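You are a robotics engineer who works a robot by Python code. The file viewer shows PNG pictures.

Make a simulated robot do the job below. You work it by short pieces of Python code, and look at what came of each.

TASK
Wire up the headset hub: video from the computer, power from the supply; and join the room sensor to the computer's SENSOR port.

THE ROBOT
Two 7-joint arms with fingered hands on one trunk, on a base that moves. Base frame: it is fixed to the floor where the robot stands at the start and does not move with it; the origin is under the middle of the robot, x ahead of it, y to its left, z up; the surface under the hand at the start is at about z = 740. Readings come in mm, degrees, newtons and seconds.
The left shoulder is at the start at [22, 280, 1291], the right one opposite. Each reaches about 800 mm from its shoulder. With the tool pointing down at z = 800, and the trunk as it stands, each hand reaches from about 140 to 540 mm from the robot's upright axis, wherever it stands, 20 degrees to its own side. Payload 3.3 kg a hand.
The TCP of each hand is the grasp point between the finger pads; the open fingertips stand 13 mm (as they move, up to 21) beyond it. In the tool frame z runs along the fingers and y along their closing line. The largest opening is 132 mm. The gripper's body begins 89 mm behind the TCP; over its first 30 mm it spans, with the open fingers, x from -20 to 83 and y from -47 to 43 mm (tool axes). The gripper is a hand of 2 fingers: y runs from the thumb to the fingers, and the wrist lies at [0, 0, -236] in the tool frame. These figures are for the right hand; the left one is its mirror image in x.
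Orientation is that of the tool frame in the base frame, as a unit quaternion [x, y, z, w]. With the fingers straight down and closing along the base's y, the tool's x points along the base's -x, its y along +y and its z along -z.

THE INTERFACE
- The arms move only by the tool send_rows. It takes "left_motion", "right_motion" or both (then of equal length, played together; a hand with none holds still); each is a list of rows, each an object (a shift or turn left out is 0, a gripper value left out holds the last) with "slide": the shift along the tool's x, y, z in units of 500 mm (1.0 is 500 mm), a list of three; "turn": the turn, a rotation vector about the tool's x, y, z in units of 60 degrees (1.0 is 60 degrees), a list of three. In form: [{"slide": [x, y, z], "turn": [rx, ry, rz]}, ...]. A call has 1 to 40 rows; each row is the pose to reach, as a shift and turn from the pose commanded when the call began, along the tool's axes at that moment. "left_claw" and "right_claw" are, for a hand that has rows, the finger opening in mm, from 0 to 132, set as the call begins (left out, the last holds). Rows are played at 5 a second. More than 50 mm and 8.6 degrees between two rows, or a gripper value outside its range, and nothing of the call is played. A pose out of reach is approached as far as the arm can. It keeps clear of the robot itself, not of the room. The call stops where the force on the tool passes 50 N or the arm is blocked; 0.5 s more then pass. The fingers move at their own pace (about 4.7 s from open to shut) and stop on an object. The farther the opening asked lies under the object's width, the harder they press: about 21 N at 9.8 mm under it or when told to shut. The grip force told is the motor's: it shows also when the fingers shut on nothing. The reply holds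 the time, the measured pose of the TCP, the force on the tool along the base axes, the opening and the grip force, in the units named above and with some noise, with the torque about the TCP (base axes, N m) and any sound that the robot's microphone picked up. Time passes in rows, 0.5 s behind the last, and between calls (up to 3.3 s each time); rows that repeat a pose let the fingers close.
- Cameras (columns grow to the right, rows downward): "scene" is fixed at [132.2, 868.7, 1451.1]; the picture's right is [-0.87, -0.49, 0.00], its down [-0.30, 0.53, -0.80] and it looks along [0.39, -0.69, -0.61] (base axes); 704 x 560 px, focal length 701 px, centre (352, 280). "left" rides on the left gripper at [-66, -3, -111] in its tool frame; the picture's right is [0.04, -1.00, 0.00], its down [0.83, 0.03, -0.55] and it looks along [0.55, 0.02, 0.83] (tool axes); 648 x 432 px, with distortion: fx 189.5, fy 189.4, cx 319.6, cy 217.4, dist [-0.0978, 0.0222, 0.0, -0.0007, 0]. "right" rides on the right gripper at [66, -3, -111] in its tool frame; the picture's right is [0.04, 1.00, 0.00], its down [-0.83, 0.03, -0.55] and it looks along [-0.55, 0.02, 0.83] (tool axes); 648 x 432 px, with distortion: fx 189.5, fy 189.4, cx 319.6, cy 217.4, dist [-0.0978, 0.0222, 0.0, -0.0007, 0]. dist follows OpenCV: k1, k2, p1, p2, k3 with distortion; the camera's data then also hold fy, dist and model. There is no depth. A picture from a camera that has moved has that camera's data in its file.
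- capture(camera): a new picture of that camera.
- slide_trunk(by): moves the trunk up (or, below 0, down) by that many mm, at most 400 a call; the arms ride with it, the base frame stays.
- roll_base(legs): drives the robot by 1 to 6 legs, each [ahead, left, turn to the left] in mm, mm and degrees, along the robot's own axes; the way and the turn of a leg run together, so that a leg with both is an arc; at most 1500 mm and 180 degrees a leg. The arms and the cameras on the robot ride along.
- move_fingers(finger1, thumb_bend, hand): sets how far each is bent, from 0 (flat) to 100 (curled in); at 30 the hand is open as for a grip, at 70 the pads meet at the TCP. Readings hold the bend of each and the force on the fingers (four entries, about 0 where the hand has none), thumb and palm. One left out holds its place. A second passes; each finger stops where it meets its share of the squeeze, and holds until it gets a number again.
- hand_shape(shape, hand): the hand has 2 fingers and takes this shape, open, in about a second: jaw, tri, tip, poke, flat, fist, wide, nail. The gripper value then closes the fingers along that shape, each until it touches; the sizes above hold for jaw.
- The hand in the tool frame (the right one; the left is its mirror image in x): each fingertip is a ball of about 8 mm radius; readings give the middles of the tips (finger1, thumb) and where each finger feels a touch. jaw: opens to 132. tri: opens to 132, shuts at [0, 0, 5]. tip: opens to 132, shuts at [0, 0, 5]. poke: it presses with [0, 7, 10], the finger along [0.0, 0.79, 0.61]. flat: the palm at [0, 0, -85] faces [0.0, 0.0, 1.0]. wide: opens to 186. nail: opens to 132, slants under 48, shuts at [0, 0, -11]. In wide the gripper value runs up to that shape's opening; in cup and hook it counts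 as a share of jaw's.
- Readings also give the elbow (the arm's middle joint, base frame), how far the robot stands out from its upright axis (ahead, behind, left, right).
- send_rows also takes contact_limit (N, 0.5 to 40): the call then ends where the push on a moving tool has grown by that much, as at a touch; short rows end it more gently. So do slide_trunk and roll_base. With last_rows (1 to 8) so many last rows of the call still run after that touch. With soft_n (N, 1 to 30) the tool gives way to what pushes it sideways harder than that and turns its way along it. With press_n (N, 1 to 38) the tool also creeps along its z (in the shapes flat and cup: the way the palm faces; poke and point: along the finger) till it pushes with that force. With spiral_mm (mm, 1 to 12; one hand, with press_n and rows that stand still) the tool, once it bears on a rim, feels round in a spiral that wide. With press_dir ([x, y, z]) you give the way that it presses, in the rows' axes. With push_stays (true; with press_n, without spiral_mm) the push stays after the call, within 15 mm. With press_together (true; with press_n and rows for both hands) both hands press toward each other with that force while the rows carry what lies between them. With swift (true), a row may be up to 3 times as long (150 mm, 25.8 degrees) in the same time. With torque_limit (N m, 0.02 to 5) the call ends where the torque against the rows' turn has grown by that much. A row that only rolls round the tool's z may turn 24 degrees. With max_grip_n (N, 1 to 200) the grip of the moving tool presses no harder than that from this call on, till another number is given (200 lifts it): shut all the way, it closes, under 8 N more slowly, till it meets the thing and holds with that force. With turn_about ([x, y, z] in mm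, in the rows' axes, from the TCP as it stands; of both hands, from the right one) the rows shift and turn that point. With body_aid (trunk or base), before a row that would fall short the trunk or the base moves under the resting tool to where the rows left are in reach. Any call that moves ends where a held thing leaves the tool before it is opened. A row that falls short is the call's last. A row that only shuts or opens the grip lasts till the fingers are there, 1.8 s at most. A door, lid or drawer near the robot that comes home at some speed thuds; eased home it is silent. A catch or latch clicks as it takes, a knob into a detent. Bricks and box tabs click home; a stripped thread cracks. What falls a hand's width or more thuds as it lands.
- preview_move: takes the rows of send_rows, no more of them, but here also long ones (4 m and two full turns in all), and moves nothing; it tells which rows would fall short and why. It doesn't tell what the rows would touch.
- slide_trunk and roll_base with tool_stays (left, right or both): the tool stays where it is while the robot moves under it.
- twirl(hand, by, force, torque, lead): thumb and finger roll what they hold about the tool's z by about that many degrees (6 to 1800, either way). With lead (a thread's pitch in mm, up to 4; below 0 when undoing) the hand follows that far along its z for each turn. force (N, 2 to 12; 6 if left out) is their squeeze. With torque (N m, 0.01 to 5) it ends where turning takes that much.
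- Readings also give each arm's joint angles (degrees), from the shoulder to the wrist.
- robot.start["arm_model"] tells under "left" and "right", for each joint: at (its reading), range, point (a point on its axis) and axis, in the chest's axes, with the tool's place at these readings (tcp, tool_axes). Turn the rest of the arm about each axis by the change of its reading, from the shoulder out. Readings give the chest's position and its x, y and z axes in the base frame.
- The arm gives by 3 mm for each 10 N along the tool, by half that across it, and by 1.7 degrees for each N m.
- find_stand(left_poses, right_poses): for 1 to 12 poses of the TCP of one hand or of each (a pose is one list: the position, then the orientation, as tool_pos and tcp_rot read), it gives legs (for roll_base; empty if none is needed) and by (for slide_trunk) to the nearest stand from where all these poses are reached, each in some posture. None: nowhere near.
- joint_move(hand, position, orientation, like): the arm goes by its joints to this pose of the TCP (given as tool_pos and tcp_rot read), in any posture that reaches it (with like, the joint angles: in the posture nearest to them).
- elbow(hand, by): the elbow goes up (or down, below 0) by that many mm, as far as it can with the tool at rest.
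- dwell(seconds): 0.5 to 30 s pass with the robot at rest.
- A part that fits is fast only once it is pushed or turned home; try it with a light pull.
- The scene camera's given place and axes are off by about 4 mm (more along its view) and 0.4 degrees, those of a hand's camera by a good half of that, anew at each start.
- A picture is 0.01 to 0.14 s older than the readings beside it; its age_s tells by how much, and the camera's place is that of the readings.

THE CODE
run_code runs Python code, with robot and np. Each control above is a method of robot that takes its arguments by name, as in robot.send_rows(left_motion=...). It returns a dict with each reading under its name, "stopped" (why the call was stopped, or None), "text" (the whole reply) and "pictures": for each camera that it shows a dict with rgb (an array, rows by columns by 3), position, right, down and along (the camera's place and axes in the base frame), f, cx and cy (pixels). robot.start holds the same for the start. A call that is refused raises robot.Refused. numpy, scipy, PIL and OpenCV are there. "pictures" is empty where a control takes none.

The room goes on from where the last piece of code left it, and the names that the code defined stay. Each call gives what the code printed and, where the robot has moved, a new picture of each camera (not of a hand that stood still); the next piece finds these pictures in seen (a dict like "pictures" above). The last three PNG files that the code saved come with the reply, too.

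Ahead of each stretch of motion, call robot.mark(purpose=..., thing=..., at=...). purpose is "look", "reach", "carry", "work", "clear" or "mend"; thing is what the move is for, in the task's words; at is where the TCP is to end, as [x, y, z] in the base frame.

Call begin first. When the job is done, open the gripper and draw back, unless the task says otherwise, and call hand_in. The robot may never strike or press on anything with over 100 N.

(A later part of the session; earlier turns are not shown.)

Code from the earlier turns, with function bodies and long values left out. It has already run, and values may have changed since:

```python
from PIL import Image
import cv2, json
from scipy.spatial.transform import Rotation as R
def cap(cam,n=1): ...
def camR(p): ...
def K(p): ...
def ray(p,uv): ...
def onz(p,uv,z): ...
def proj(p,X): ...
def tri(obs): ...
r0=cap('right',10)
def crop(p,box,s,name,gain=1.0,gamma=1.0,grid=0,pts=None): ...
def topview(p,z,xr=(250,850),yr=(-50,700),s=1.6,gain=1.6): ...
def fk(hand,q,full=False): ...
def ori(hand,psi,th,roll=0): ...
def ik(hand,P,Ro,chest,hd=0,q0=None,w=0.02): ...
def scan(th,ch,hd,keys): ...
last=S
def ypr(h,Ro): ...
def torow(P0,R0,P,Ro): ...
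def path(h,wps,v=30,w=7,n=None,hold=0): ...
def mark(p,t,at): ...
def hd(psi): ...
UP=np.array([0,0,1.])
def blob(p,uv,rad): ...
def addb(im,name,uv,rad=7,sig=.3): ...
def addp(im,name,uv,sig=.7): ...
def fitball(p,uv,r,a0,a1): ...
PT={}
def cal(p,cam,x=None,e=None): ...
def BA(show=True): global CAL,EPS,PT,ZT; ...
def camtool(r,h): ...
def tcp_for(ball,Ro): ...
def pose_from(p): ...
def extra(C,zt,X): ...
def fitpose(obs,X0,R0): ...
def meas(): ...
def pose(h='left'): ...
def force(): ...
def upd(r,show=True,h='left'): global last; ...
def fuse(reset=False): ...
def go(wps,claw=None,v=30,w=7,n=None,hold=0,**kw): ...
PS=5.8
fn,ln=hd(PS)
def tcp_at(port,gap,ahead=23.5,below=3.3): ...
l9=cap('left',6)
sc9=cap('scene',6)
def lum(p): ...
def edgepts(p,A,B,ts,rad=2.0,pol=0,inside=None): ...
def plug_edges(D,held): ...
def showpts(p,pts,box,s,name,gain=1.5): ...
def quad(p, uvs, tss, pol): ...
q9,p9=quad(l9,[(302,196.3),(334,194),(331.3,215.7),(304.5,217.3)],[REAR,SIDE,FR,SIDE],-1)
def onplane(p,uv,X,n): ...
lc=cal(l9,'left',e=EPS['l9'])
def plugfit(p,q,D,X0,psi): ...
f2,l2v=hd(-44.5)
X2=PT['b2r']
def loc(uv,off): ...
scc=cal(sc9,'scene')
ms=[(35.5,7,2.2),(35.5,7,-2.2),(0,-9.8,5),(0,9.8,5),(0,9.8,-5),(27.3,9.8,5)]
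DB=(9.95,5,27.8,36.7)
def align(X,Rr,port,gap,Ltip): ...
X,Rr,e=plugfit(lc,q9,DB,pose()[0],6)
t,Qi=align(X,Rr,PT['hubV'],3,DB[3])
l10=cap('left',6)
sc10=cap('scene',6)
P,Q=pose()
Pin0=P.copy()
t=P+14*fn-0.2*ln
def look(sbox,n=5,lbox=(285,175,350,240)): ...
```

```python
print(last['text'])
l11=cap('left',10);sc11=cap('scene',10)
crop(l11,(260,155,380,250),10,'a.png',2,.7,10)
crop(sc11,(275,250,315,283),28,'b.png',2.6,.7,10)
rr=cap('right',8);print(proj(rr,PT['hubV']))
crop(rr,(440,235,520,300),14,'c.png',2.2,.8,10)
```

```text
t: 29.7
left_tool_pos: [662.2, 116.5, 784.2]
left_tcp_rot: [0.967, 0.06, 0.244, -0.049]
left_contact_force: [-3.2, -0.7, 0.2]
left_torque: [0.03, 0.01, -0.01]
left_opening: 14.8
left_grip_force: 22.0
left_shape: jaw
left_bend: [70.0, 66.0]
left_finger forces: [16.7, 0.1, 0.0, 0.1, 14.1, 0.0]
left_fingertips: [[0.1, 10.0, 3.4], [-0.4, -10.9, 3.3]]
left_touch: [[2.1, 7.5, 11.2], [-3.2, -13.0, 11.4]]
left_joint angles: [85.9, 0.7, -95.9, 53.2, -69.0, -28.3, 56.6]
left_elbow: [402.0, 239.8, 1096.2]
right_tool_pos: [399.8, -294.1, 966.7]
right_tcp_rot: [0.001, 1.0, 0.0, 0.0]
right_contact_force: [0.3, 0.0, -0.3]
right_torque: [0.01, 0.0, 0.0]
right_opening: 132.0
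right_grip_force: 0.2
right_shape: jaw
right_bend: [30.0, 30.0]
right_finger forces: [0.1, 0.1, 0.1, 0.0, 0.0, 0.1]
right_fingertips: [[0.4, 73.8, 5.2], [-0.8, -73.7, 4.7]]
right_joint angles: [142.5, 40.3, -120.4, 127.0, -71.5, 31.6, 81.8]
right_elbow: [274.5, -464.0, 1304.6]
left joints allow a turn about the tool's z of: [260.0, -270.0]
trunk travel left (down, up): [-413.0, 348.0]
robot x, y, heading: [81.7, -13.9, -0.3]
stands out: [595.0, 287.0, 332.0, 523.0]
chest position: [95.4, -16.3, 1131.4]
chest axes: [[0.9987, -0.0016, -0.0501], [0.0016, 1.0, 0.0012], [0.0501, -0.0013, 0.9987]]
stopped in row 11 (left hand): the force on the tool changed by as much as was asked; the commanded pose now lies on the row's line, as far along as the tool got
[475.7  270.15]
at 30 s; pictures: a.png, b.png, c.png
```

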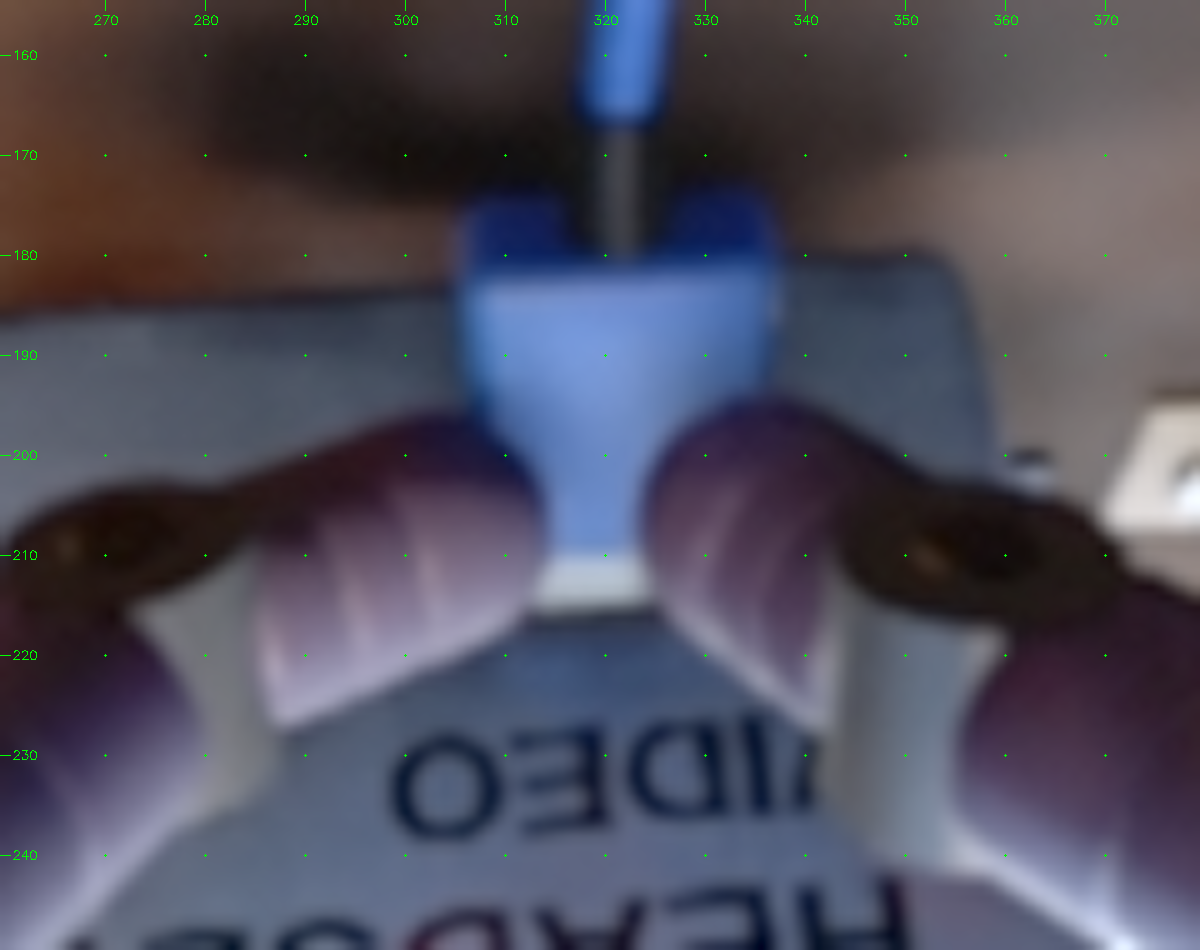

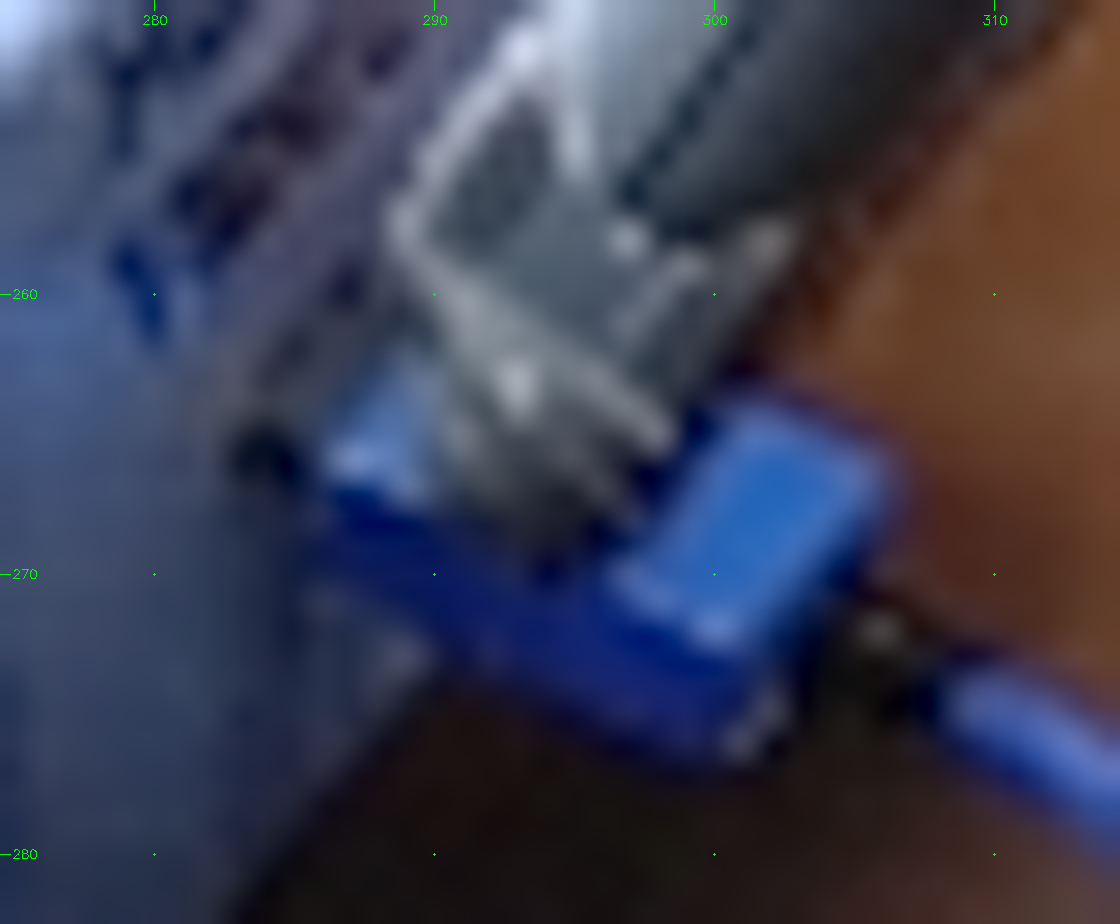

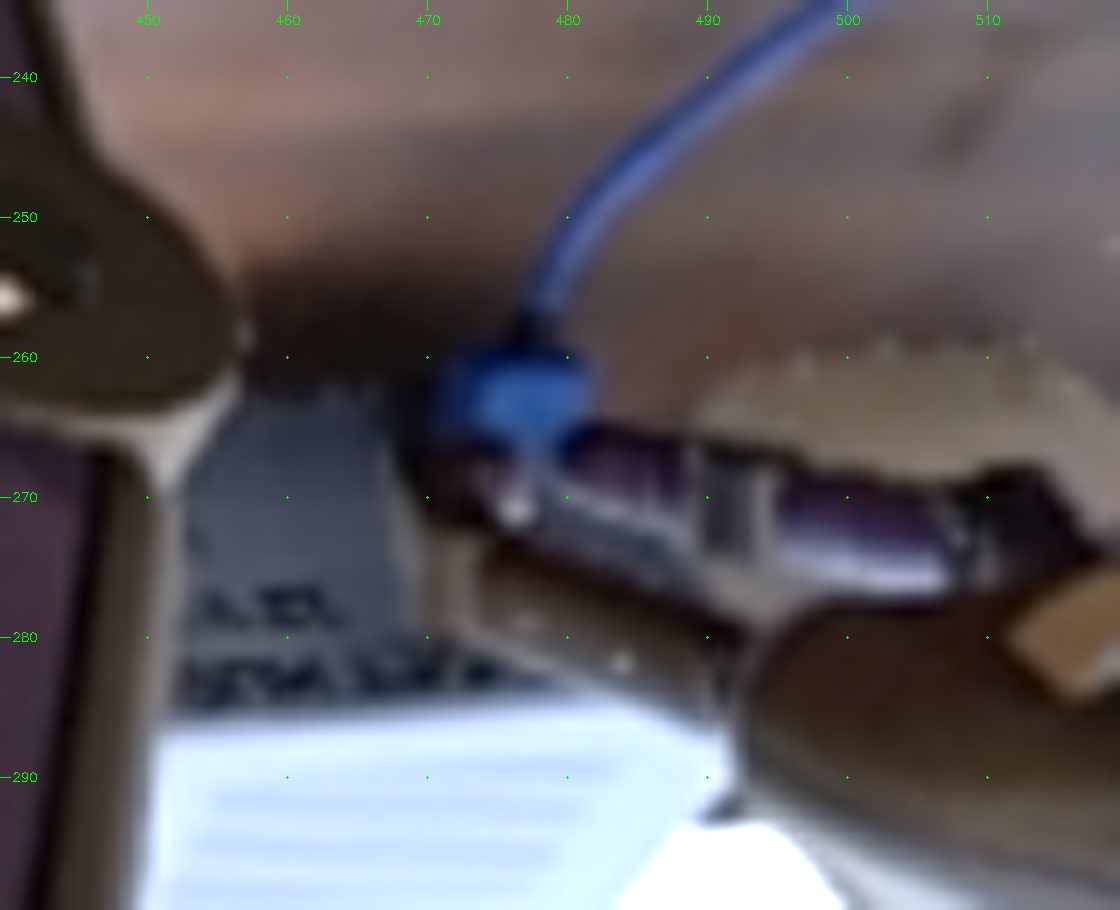

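```python
def faceview(p,X,yr=(-65,65),zr=(-35,50),s=4):
    us=np.arange(yr[1],yr[0],-1/s); zs=np.arange(zr[1],zr[0],-1/s)
    G=X[None,None]+us[None,:,None]*ln+zs[:,None,None]*UP
    uv=proj(p,G.reshape(-1,3)).reshape(len(zs),len(us),2).astype(np.float32)
    return cv2.remap(lum(p),uv[...,0].copy(),uv[...,1].copy(),cv2.INTER_CUBIC)
def facereg(pref,p,X,yr=(-24,24),zr=(9,27)):
    # shift of the label as seen by p against pref: returns the camera p moved so that both agree
    q=dict(p)
    for it in range(2):
        hp=lambda a: cv2.GaussianBlur(np.log(a+3),(0,0),1.5)-cv2.GaussianBlur(np.log(a+3),(0,0),10)
        A=hp(faceview(pref,X,yr,zr)); B=hp(faceview(q,X,(yr[0]-5,yr[1]+5),(zr[0]-5,zr[1]+5)))
        m=cv2.matchTemplate(B,A,cv2.TM_CCOEFF_NORMED); m2=cv2.resize(m,None,fx=5,fy=5,interpolation=cv2.INTER_CUBIC); i,j=np.unravel_index(m2.argmax(),m2.shape)
        dz=-((i+.5)/5-.5-20)/4; dl=-((j+.5)/5-.5-20)/4
        q['position']=q['position']-dl*ln-dz*UP
    print('reg',q['position']-p['position'],round(float(m.max()),2)); return q
ref=cal(l9,'left',e=EPS['l9']); HV=onplane(ref,(319.04,225.15),PT['hubV'],fn)
c10=facereg(ref,cal(l10,'left'),HV); c11=facereg(ref,cal(l11,'left'),HV)
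print(pose_from(ref)[0],pose_from(c10)[0],pose_from(c11)[0])
scc=cal(sc11,'scene');W,H,Lh,Lt=DB
obs=[(c11,(0,-W,H),(305.3,182.9)),(c11,(0,W,H),(337,180.8)),(c11,(Lh,0,H),(320,210.3)),(c11,(0,0,-H+.6),(321,173.3)),
(scc,(0,-W,H),(306.5,266.3)),(scc,(0,W,H),(300.5,273)),(scc,(Lh,W,H),(285.8,266.5)),(scc,(0,W,-H),(300.5,277.7))]
X,Rr,e=fitpose(obs,[648,118,767],R.from_euler('ZY',[6,-12],degrees=True));print(X,Rr.as_euler('ZYX',degrees=True),e)
tip=X+Rr.apply([Lt,0,0]);d=tip-HV;print(d@fn,d@ln,d[2],proj(c11,X+Rr.apply([Lt,0,2])))
```

```text
reg [ 0.05 -0.5   0.6 ] 0.94
reg [-0.01  0.05 -1.75] 0.8
[648.04 118.79 778.2 ] [656.08 119.56 781.59] [663.31 116.93 781.57]
[651.63 118.43 764.45] [  3.89 -11.14   0.35] [ 1.02 -0.26 -0.55  0.62  0.49 -0.32 -0.79 -0.16  0.22  0.17  0.36  0.03  0.2  -0.44 -0.42 -0.15]
2.710307887237686 -0.7767174790183555 -1.669755188932868 [319.91 214.45]
at 30 s; pictures: none, as the robot has not moved
```

```python
Pv,Qv=pose_from(c11)
rel=tip-Pv   # tip from the TCP, base axes
P,Q=pose(); print(P,ypr('left',Q),rel)
dR=R.from_euler('z',PS,degrees=True)*Rr.inv()
t=P+rel+0.8*UP+0.5*ln-dR.apply(rel); Qi=dR*Q
print(t,ypr('left',Qi))
print(robot.preview_move(left_motion=path('left',[(t,Qi),(t+11*fn,Qi)],v=2,w=2))['text'])
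print(robot.preview_move(left_motion=[{'slide':[0,0,0]}])['text'])
```

```text
[662.55 116.29 784.49] [ 8.23 28.37  3.86] [ 24.24   3.94 -10.03]
[665.02 116.31 789.84] [ 9.31 17.21  4.27]
every row is in reach
left fingertips at the last pose, as now bent (base frame): [[678.0, 111.0, 785.0], [674.0, 131.0, 787.0]]
every row is in reach
left fingertips at the last pose, as now bent (base frame): [[665.0, 110.0, 780.0], [662.0, 130.0, 782.0]]
at 30 s; pictures: scene
```

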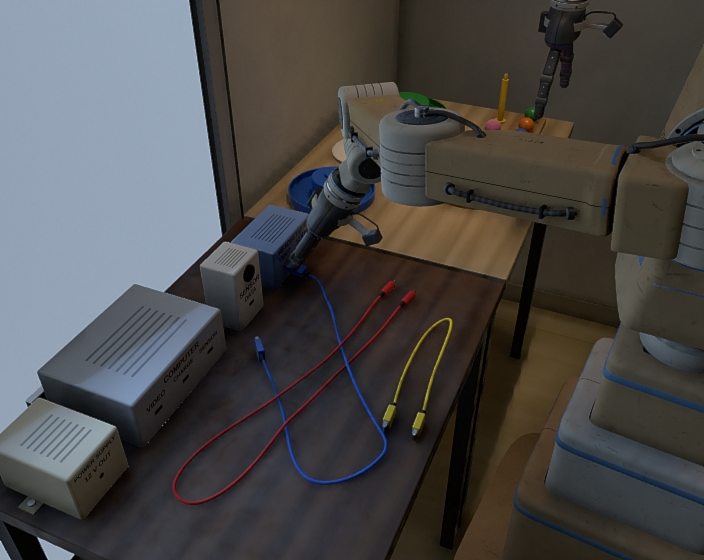

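```python
t=P+rel+0.8*UP-0.5*fn-dR.apply(rel)
dR2=R.from_euler('z',-1.5,degrees=True)*dR   # the yaw is partly the hand's own sideways give
t=P+rel+0.8*UP-0.5*fn-dR2.apply(rel); Qi=dR2*Q
mark('mend','level the video plug at hub VIDEO',t)
go([(t,Qi)],v=2,w=1.6,hold=3)
print(last['chest position'],last['left_fingertips'],last.get('left_touch'),last['left_finger forces'])
l12,sc12=look((272,243,322,288),8)
c12=facereg(ref,cal(l12,'left'),HV);print(pose_from(c12)[0])
```

```text
t 32.3 P [666.52 116.   788.68] ypr [ 7.74 17.5   3.99] F [-1.45 -3.17  0.7 ] T [-0.08  0.03 -0.02] open 13.9 grip 21.1 q [  91.  -17. -127.   19.  -65.   17.   53.]
[94.6, -16.1, 1130.2] [[0.0, 8.9, 3.3], [0.0, -13.0, 2.6]] [[-1.0, 7.1, 11.2], [-4.1, -14.5, 11.8]] [16.0, 0.0, 0.0, 0.0, 13.3, 0.0]
reg [-0.03  0.3   0.5 ] 0.73
[667.11 116.82 786.58]
at 32 s; pictures: scene, left, a.png
```

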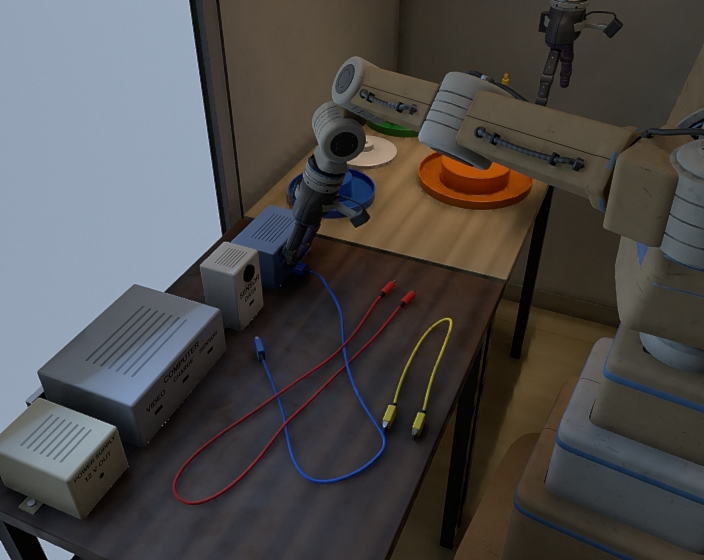

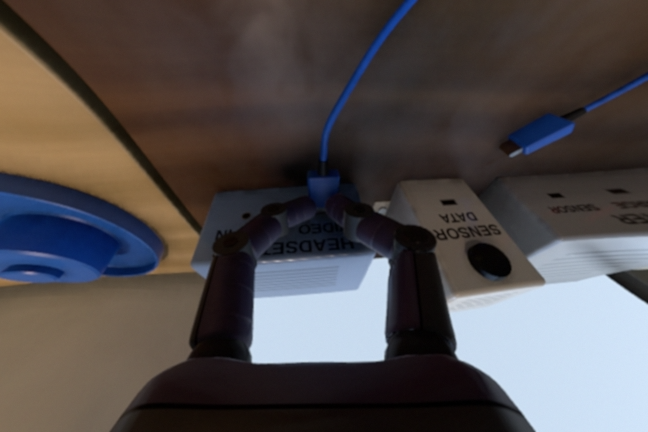

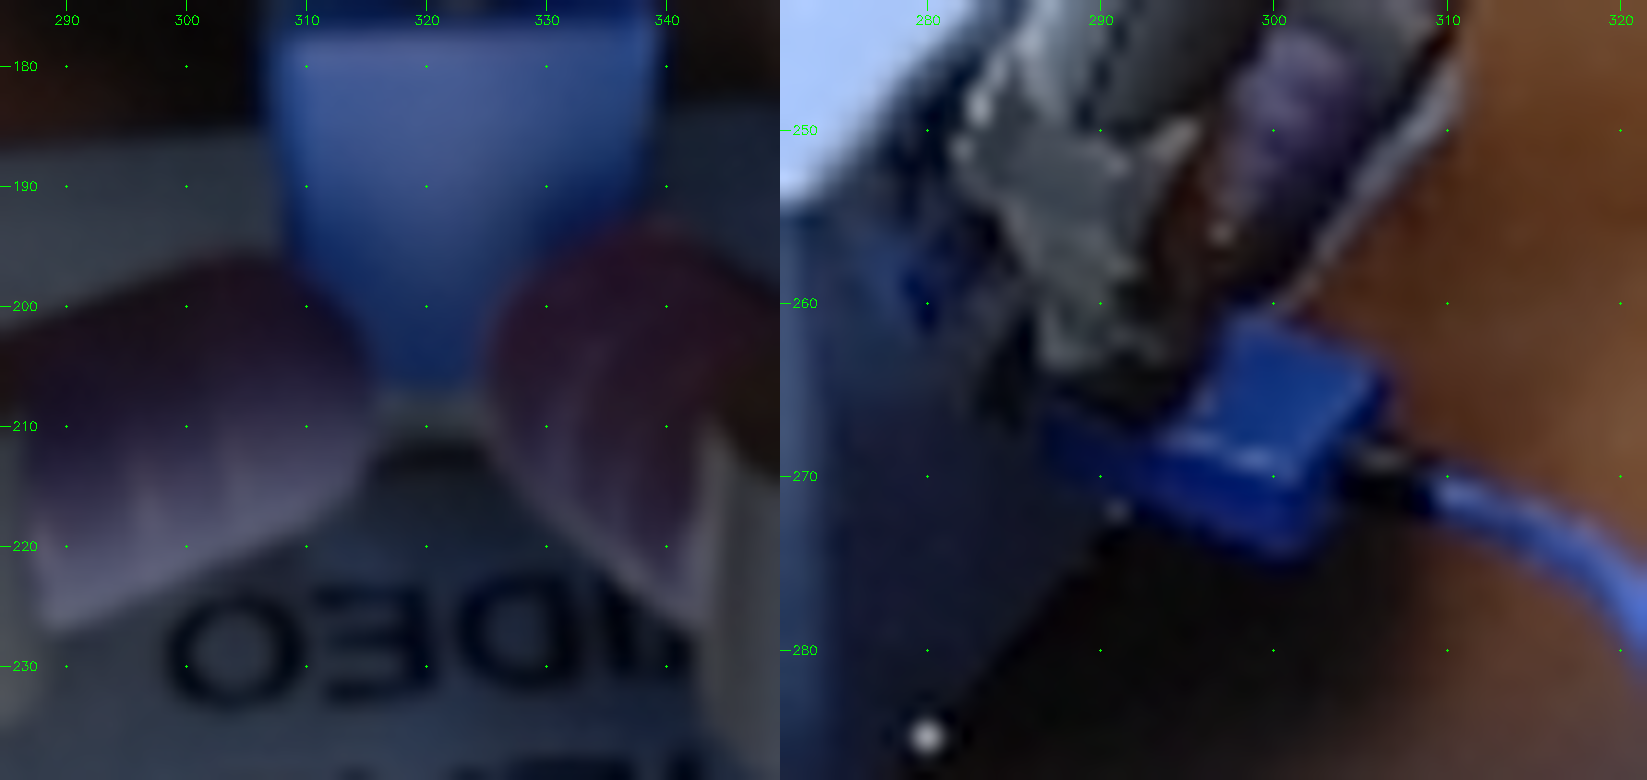

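```python
crop(l12,(280,160,365,240),13,'a.png',2.6,.7,10)
crop(sc12,(275,250,315,283),28,'b.png',3.2,.7,10)
scc=cal(sc12,'scene')
obs=[(c12,(0,-W,H),(306.8,177.8)),(c12,(0,W,H),(339.5,176)),(c12,(Lh,0,H),(321,207.3)),
(scc,(0,-W,H),(306.6,264)),(scc,(0,W,H),(301.5,270.6)),(scc,(Lh,W,H),(286.3,266.3)),(scc,(0,W,-H),(301.7,275.8))]
X,Rr,e=fitpose(obs,[648,118,767],R.from_euler('ZY',[6,0],degrees=True));print(X,Rr.as_euler('ZYX',degrees=True),e)
tip=X+Rr.apply([Lt,0,0]);d=tip-HV;print(d@fn,d@ln,d[2],proj(c12,X+Rr.apply([Lt,0,2])),proj(c12,HV+[0,0,2.7]))
Pv,Qv=pose_from(c12);print(Rr.inv().apply(Pv+Qv.apply([0,-2,13.3])-X),Rr.inv().apply(Pv+Qv.apply([0,-2,3])-X),(Pv+Qv.apply([0,-2,3])-HV)@fn)
```

```text
[649.45 118.65 770.48] [ 3.38 -2.12 -2.42] [ 1.14 -0.15 -1.34  0.14  0.49 -0.51  0.57 -0.34 -0.31  0.05 -0.05 -0.64 -0.29 -0.43]
1.2240496012094932 -0.6870169451683561 -1.3742841678597415 [320.54 211.91] [321.52 212.89]
[21.42  0.21  2.81] [18.74 -1.14 12.66] -17.204496300921477
at 32 s; pictures: a.png, b.png
```

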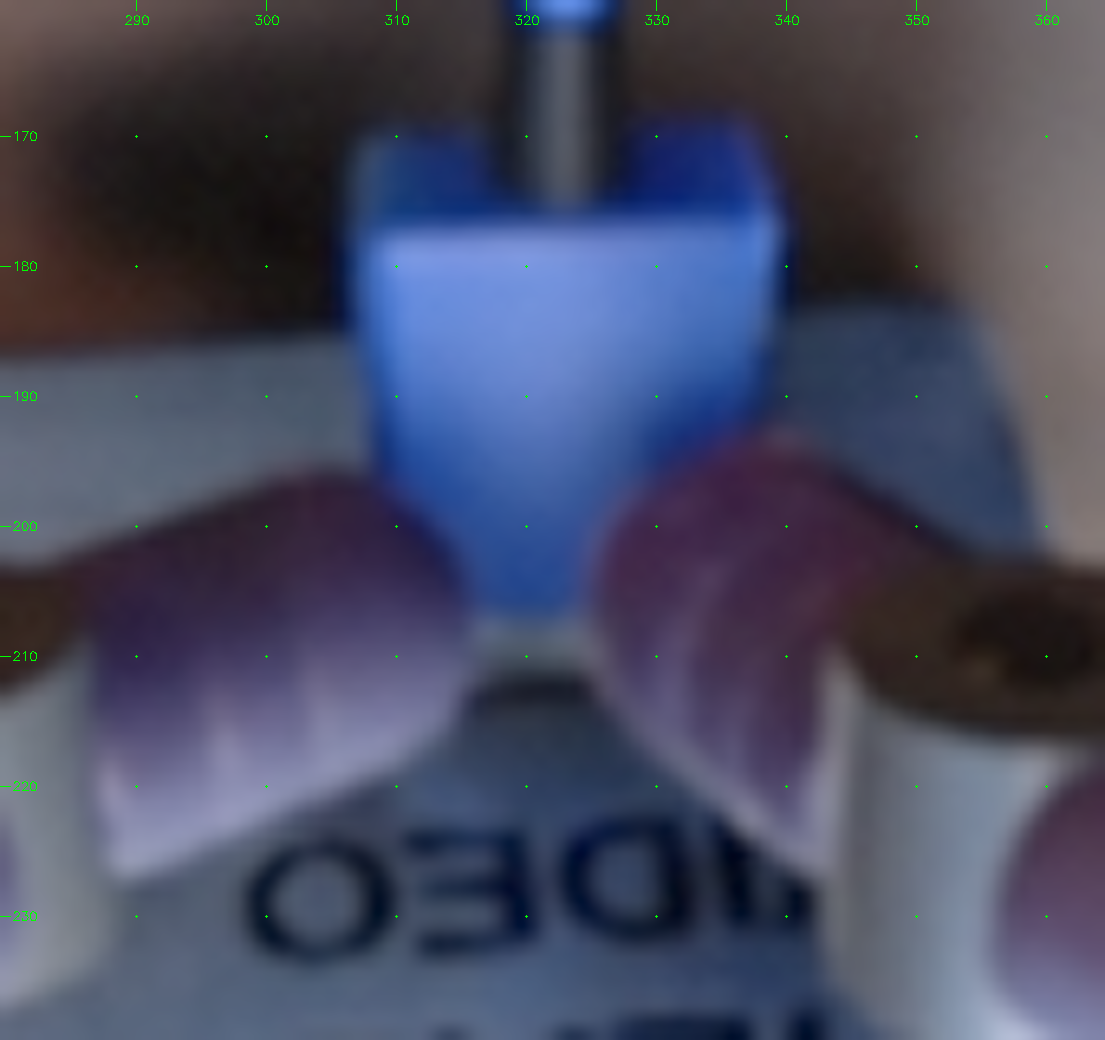

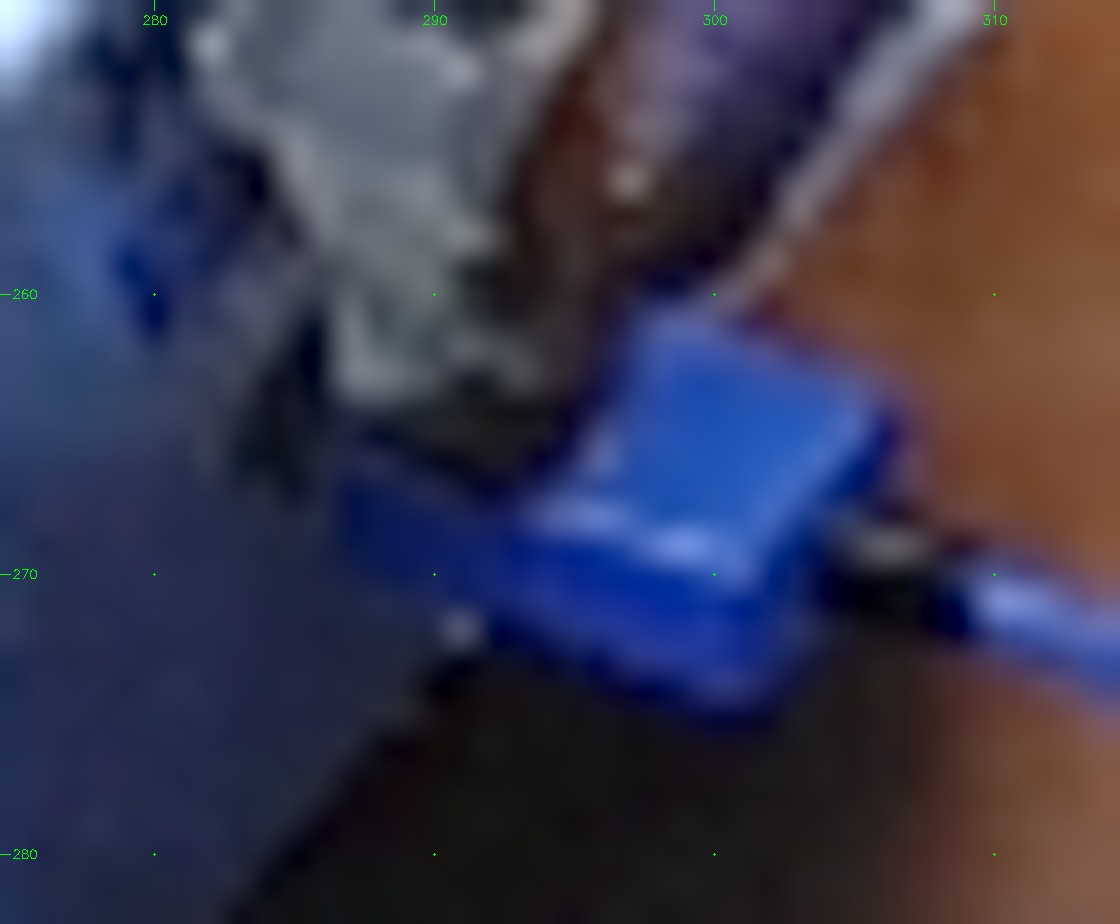

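```python
P,Q=pose()
t=P-2.5*ln+1.2*UP
mark('work','push video plug into hub VIDEO',t+3.5*fn)
go([(t,None),(t+3.5*fn,None)],v=.9,hold=3,contact_limit=5)
print(last['chest position'],last['left_fingertips'],last.get('left_touch'),last['left_finger forces'])
l13,sc13=look((272,243,322,288),8,(285,160,360,235))
c13=facereg(ref,cal(l13,'left'),HV);print(pose_from(c13)[0])
print(robot.preview_move(left_motion=[{'slide':[0,0,0]}])['text'])
```

```text
t 35.3 P [668.48 115.93 789.01] ypr [ 7.96 17.35  4.23] F [-1.15 -0.25  0.18] T [0.01 0.03 0.01] open 14.7 grip 9.4 q [  92.  -18. -138.   22.  -60.   26.   61.]
[94.6, -15.7, 1130.5] [[0.2, 10.2, 2.5], [0.3, -12.3, 2.5]] [[-2.1, 7.0, 10.9], [-2.5, -14.4, 13.0]] [4.1, 0.0, 0.0, 0.1, 4.4, 0.0]
reg [ 0.03 -0.25  1.3 ] 0.55
[669.68 116.75 787.54]
every row is in reach
left fingertips at the last pose, as now bent (base frame): [[670.0, 107.0, 787.0], [667.0, 129.0, 788.0]]
at 35 s; pictures: scene, left, a.png
```

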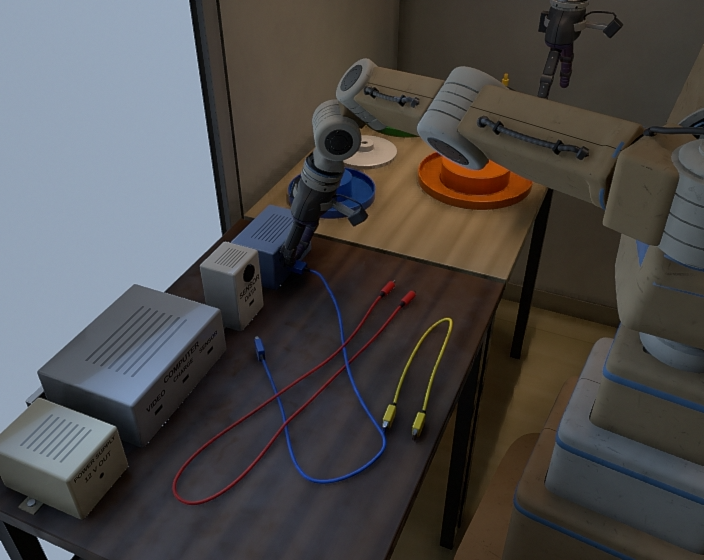

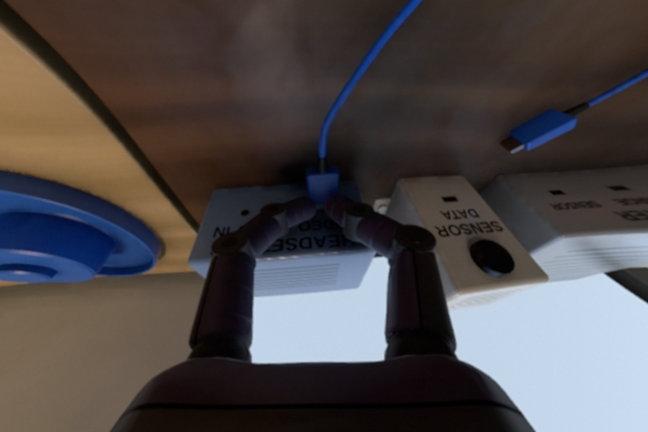

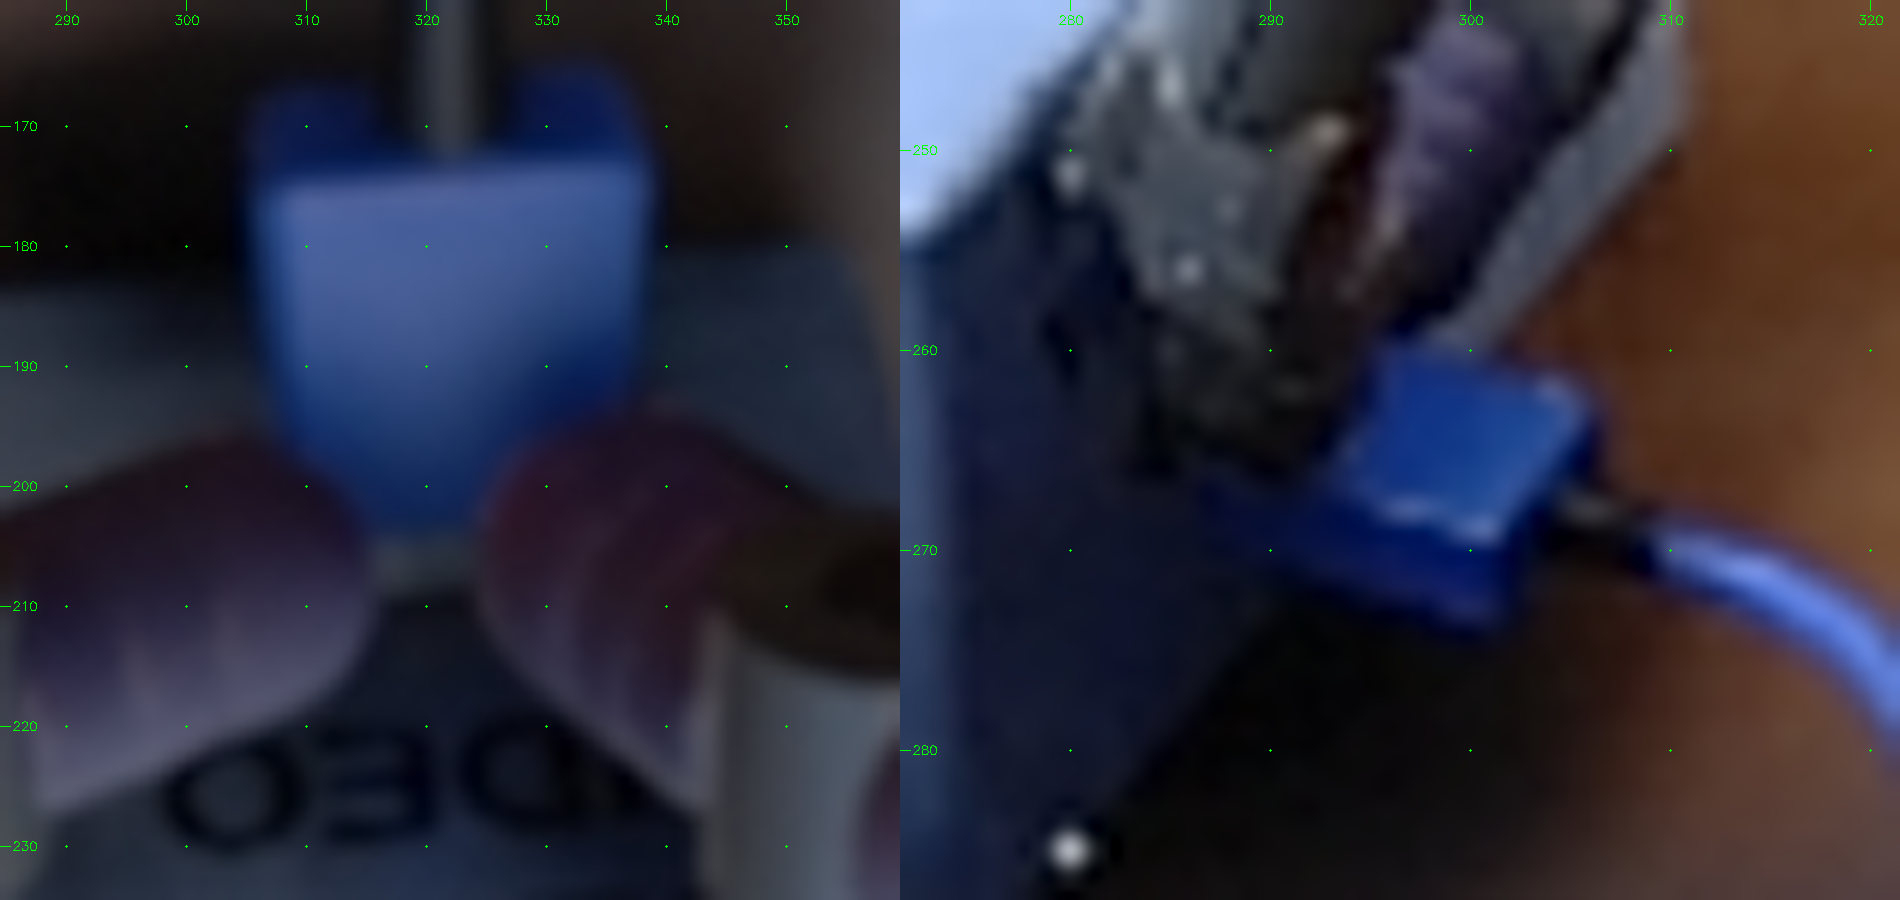

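```python
P,Q=pose()
t=P-30*fn+3*ln; t[2]=763.5
Qd=ori('left',2,19,3)
mark('mend','set the video plug down to grip it anew',t)
go([(P-6*fn,None),(P-15*fn+[0,0,-15],None),(t,Qd)],v=7,w=2)
go([(t+[0,0,-6],None)],v=1.5,contact_limit=1.8)
print(last['left_fingertips'],last.get('left_touch'),last['left_finger forces'])
l14,sc14=look((285,255,345,310),4,(275,150,370,235))
```

```text
t 37.3 P [636.33 116.04 763.52] ypr [ 2.07 18.95  3.13] F [ 0.2  0.7 -0.1] T [ 0.03 -0.01  0.  ] open 14.3 grip 9.4 q [  94.   -2. -120.   56.  -60.   -1.   64.]
t 38.8 P [638.22 115.93 761.47] ypr [ 2.05 18.98  3.15] F [0.3 0.3 0.6] T [-0.01  0.01  0.05] open 14.4 grip 9.9 q [  94.   -2. -120.   55.  -59.   -1.   63.]
    ["stopped in row 5 (left hand): the force on the tool changed by as much as was asked; the commanded pose now lies on the row's line, as far along as the tool got"]
[[0.2, 10.2, 2.5], [0.3, -12.3, 2.5]] [[-1.9, 7.0, 10.5], [-1.4, -12.7, 12.2]] [4.9, 0.1, 0.1, 0.1, 4.5, 0.1]
at 39 s; pictures: scene, left
```

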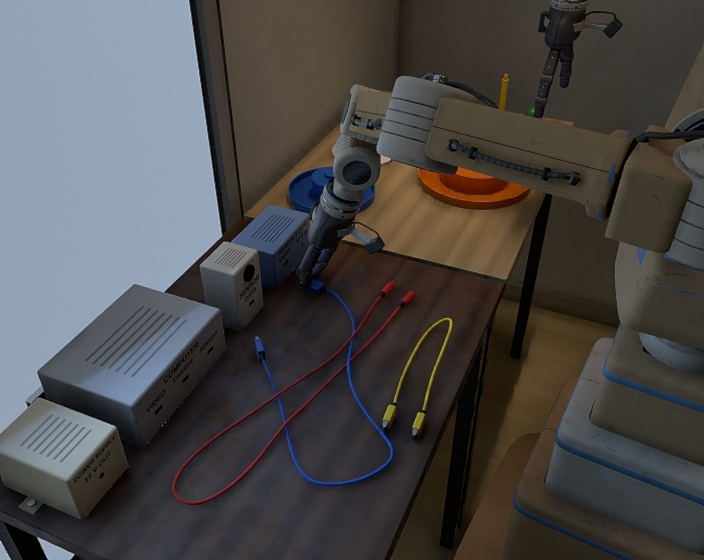

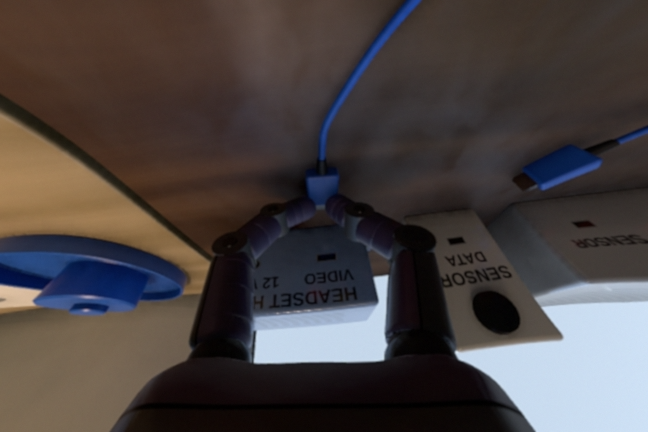

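```python
T=dict(hubV=((664,119,775),5.8),b2=((616,293,745),-44),compV=((629,464,775),5.8),r1=((523,72,745),-93),psu=((618,574,775),5.8),r2=((483,77,745),-93),hubP=((670,60,775),5.8),y1=((397,311,745),100),sens=((653,229,775),5.8),y2=((358,304,745),100),compS=((641,344,775),5.8))
def legclear(x,y,h):
    o=[]
    for Lg in ((383,-31),(390,-85),(335,582)):
        v=np.abs(R.from_euler('z',-h,degrees=True).apply([Lg[0]-x,Lg[1]-y,0])[:2]); q=v-np.array([262,255])+60
        o.append(np.linalg.norm(np.maximum(q,0))+min(q.max(),0)-60-18)
    return np.round(o)
def scan2(th,x,y,h,z,keys):
    ch=np.array([x+13*np.cos(np.radians(h)),y+13*np.sin(np.radians(h)),z]); print('stand',x,y,h,z,'th',th,'legs',legclear(x,y,h))
    for k in keys:
        P,ps=T[k];q0=np.array([90,30,-100,80,-65,0,np.clip(40+ps-h,-160,160)],float)
        q,e=ik('left',P,ori('left',ps,th),ch,h,q0);print('   ',k,q.round(0),round(e))
print(legclear(82,-14,0))
ks=['hubV','b2','compV','r1','psu','hubP']
scan2(5,100,130,-40,1131,ks)
scan2(5,80,110,-35,1131,ks)
scan2(5,120,160,-40,1160,ks)
print('bin',onz(r0,(195,35),0),onz(r0,(170,60),0),onz(r0,(150,0),0))
```

```text
[ 21.  28. 326.]
stand 100 130 -40 1131 th 5 legs [ 40.  80. 224.]
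    hubV [  98.   39. -119.   88.  -67.    3.   94.] 0
    b2 [ 76.  80. -96. 114. -68. -12.  28.] 0
    compV [ 13. 111. -55. 111. -42.   2.  57.] 0
    r1 [  92.   34. -115.  110.  -62.   -8.   20.] 0
    psu [ 21. 116. -79.  98. -28.  14.  42.] 0
    hubP [  96.   27. -119.   73.  -66.    8.   93.] 0
stand 80 110 -35 1131 th 5 legs [ 49.  86. 260.]
    hubV [  97.   33. -119.   76.  -66.    7.   85.] 0
    b2 [  84.   73. -103.  104.  -67.   -8.   21.] 0
    compV [-10. 106. -27. 100. -48.   6.  52.] 0
    r1 [  92.   32. -114.  103.  -62.   -4.   11.] 0
    psu [ 10. 109. -59.  87. -38.  17.  37.] 0
    hubP [  94.   20. -120.   59.  -67.   13.   83.] 0
stand 120 160 -40 1160 th 5 legs [ 44.  84. 188.]
    hubV [  93.   34. -117.   85.  -66.   -0.   97.] 0
    b2 [ 72.  73. -98. 115. -65. -18.  34.] 0
    compV [  8. 106. -51. 115. -42.  -6.  61.] 0
    r1 [  86.   27. -113.  103.  -61.  -10.   21.] 0
    psu [ 22. 113. -82. 105. -26.   5.  45.] 0
    hubP [  91.   21. -117.   67.  -66.    6.   94.] 0
bin [  16.95 -624.59    0.  ] [ 118.45 -790.51    0.  ] [ -91.79 -792.65    0.  ]
at 39 s; pictures: none, as the robot has not moved
```

```python
print([legclear(80,110,h).min() for h in range(0,-36,-5)],[legclear(82,y,0).min() for y in (0,50,110)])
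P,Q=pose()
t=P-9*fn+[0,0,22]
mark('mend','grip the video plug anew',t)
go([(P+[0,0,.5],None),(t,ori('left',2,17))],claw=40,v=4,n=9)
upd(robot.roll_base(legs=[[-3,124,0],[0,0,-35]],tool_stays='left')); fuse(True)
print(last['robot x, y, heading'],last['left_elbow'])
upd(robot.hand_shape(shape='nail',hand='left')); print(last['left_fingertips'])
l15=cap('left',5)
crop(l15,(260,110,380,220),9,'a.png',1.5,.8,10)
```

```text
[np.float64(23.0), np.float64(34.0), np.float64(43.0), np.float64(49.0), np.float64(53.0), np.float64(54.0), np.float64(53.0), np.float64(49.0)] [np.float64(21.0), np.float64(21.0), np.float64(21.0)]
t 41.6 P [629.22 115.51 782.46] ypr [ 1.99 17.12  0.29] F [-0.1  1.2 -0.8] T [-0.02  0.01  0.01] open 39.3 grip 0.0 q [  97.    2. -117.   61.  -61.    0.   64.]
t 43.7 P [629.36 117.21 782.14] ypr [ 2.01 17.03  0.29] F [ 0.   1.1 -0.3] T [0.   0.06 0.  ] open 39.5 grip 0.1 q [  94.  -15. -119.   39.  -63.    8.   62.]
    ['cut short: leg 1']
[75.8, 64.0, -0.0] [385.9, 241.5, 1124.4]
t 44.6 P [629.82 116.89 782.56] ypr [ 2.08 17.12  0.28] F [-0.4  0.7 -0.1] T [-0.02  0.01  0.02] open 125.5 grip 0.1 q [  94.  -15. -119.   39.  -63.    8.   62.]
[[0.5, 72.8, 6.1], [-0.3, -73.0, 5.3]]
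at 45 s; pictures: scene, right, left, a.png
```

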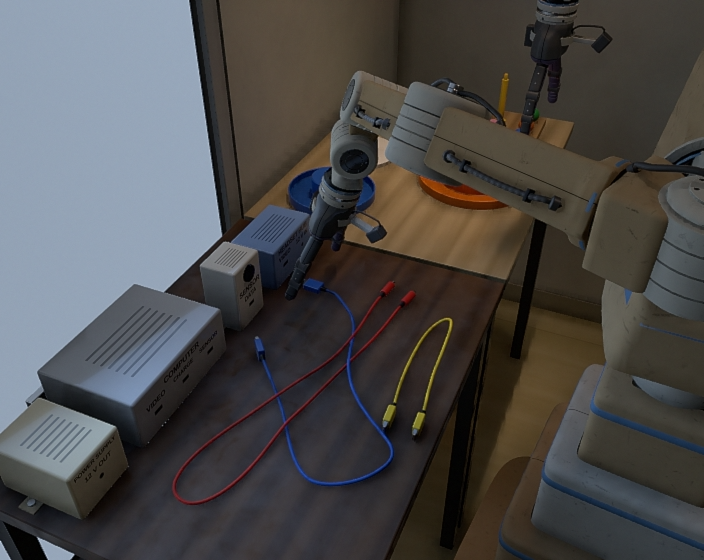

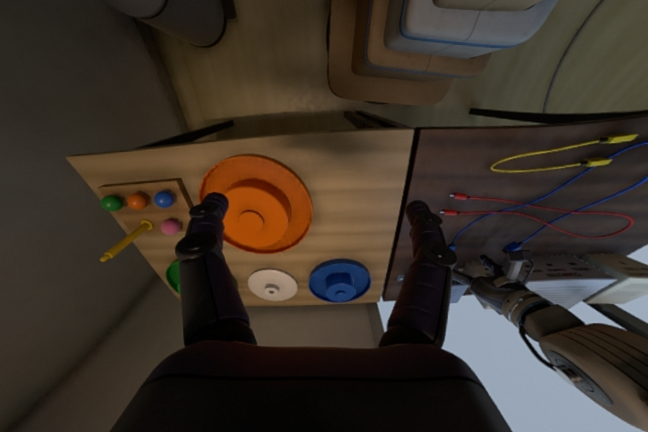

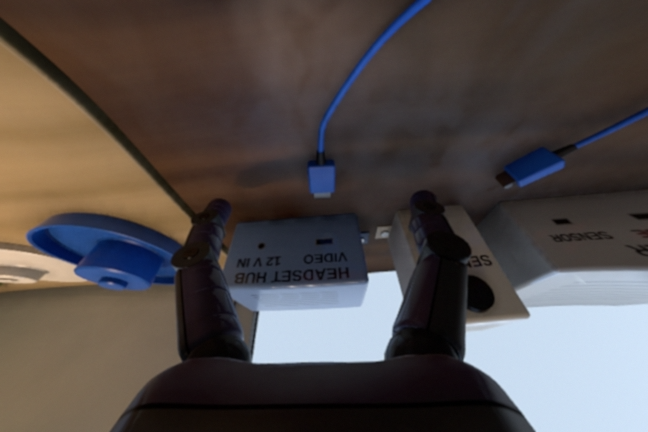

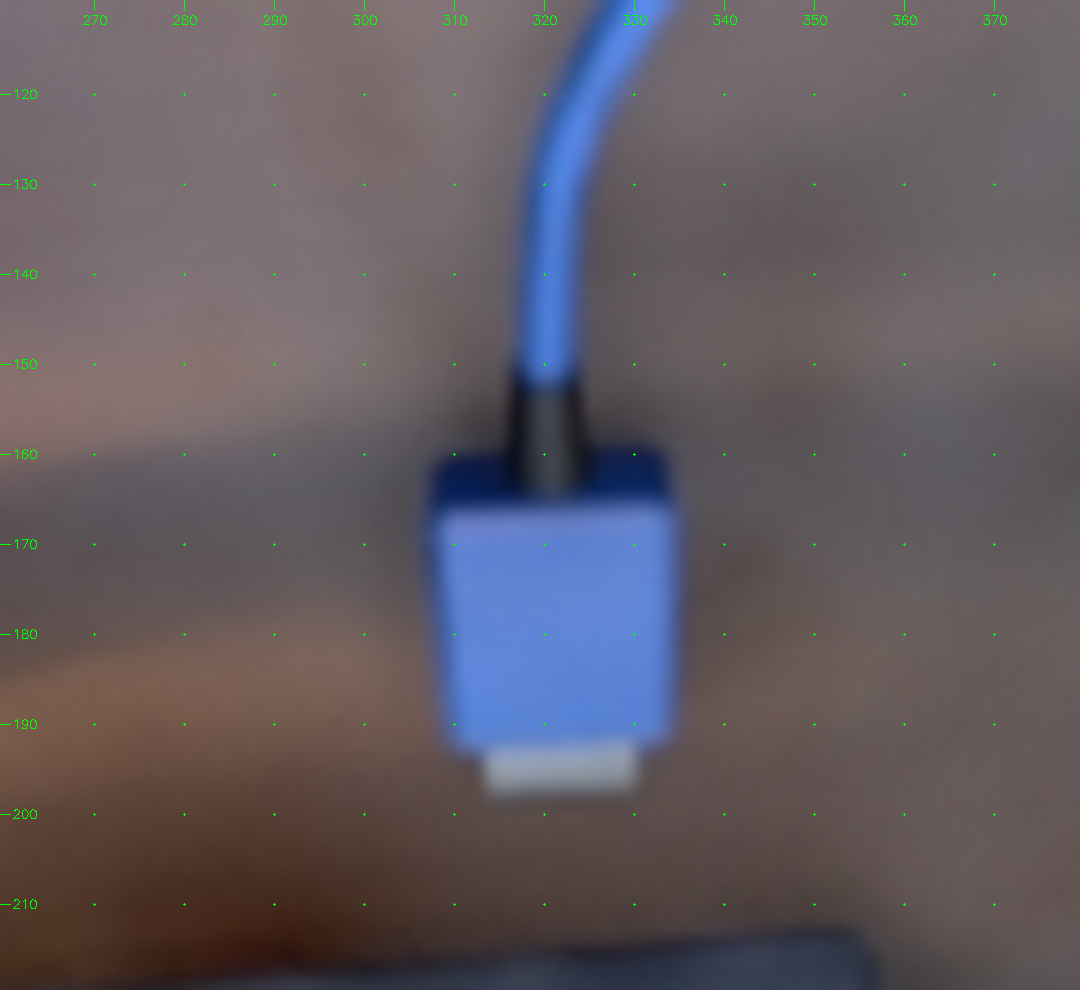

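```python
cl=[legclear(75.8+4*u-7*u*(1-u)*2,64+46*u,-35*u).min() for u in np.linspace(0,1,8)];print(cl)
assert min(cl)>15
upd(robot.roll_base(legs=[[-10,46,-35]],tool_stays='left')); fuse(True)
print(last['robot x, y, heading'],last['left_elbow'])
l15=cap('left',5)
crop(l15,(260,110,380,220),9,'a.png',1.5,.8,10)
```

```text
[np.float64(27.0), np.float64(36.0), np.float64(43.0), np.float64(48.0), np.float64(51.0), np.float64(52.0), np.float64(52.0), np.float64(49.0)]
t 50.2 P [627.27 116.67 783.25] ypr [ 1.76 17.03  0.14] F [ 0.5 -0.5  0.2] T [-0.01 -0.04 -0.02] open 131.7 grip 0.1 q [  97.   37. -110.  103.  -76.  -17.  103.]
[81.9, 109.4, -34.9] [562.6, 300.3, 1142.2]
at 50 s; pictures: scene, right, left, a.png
```

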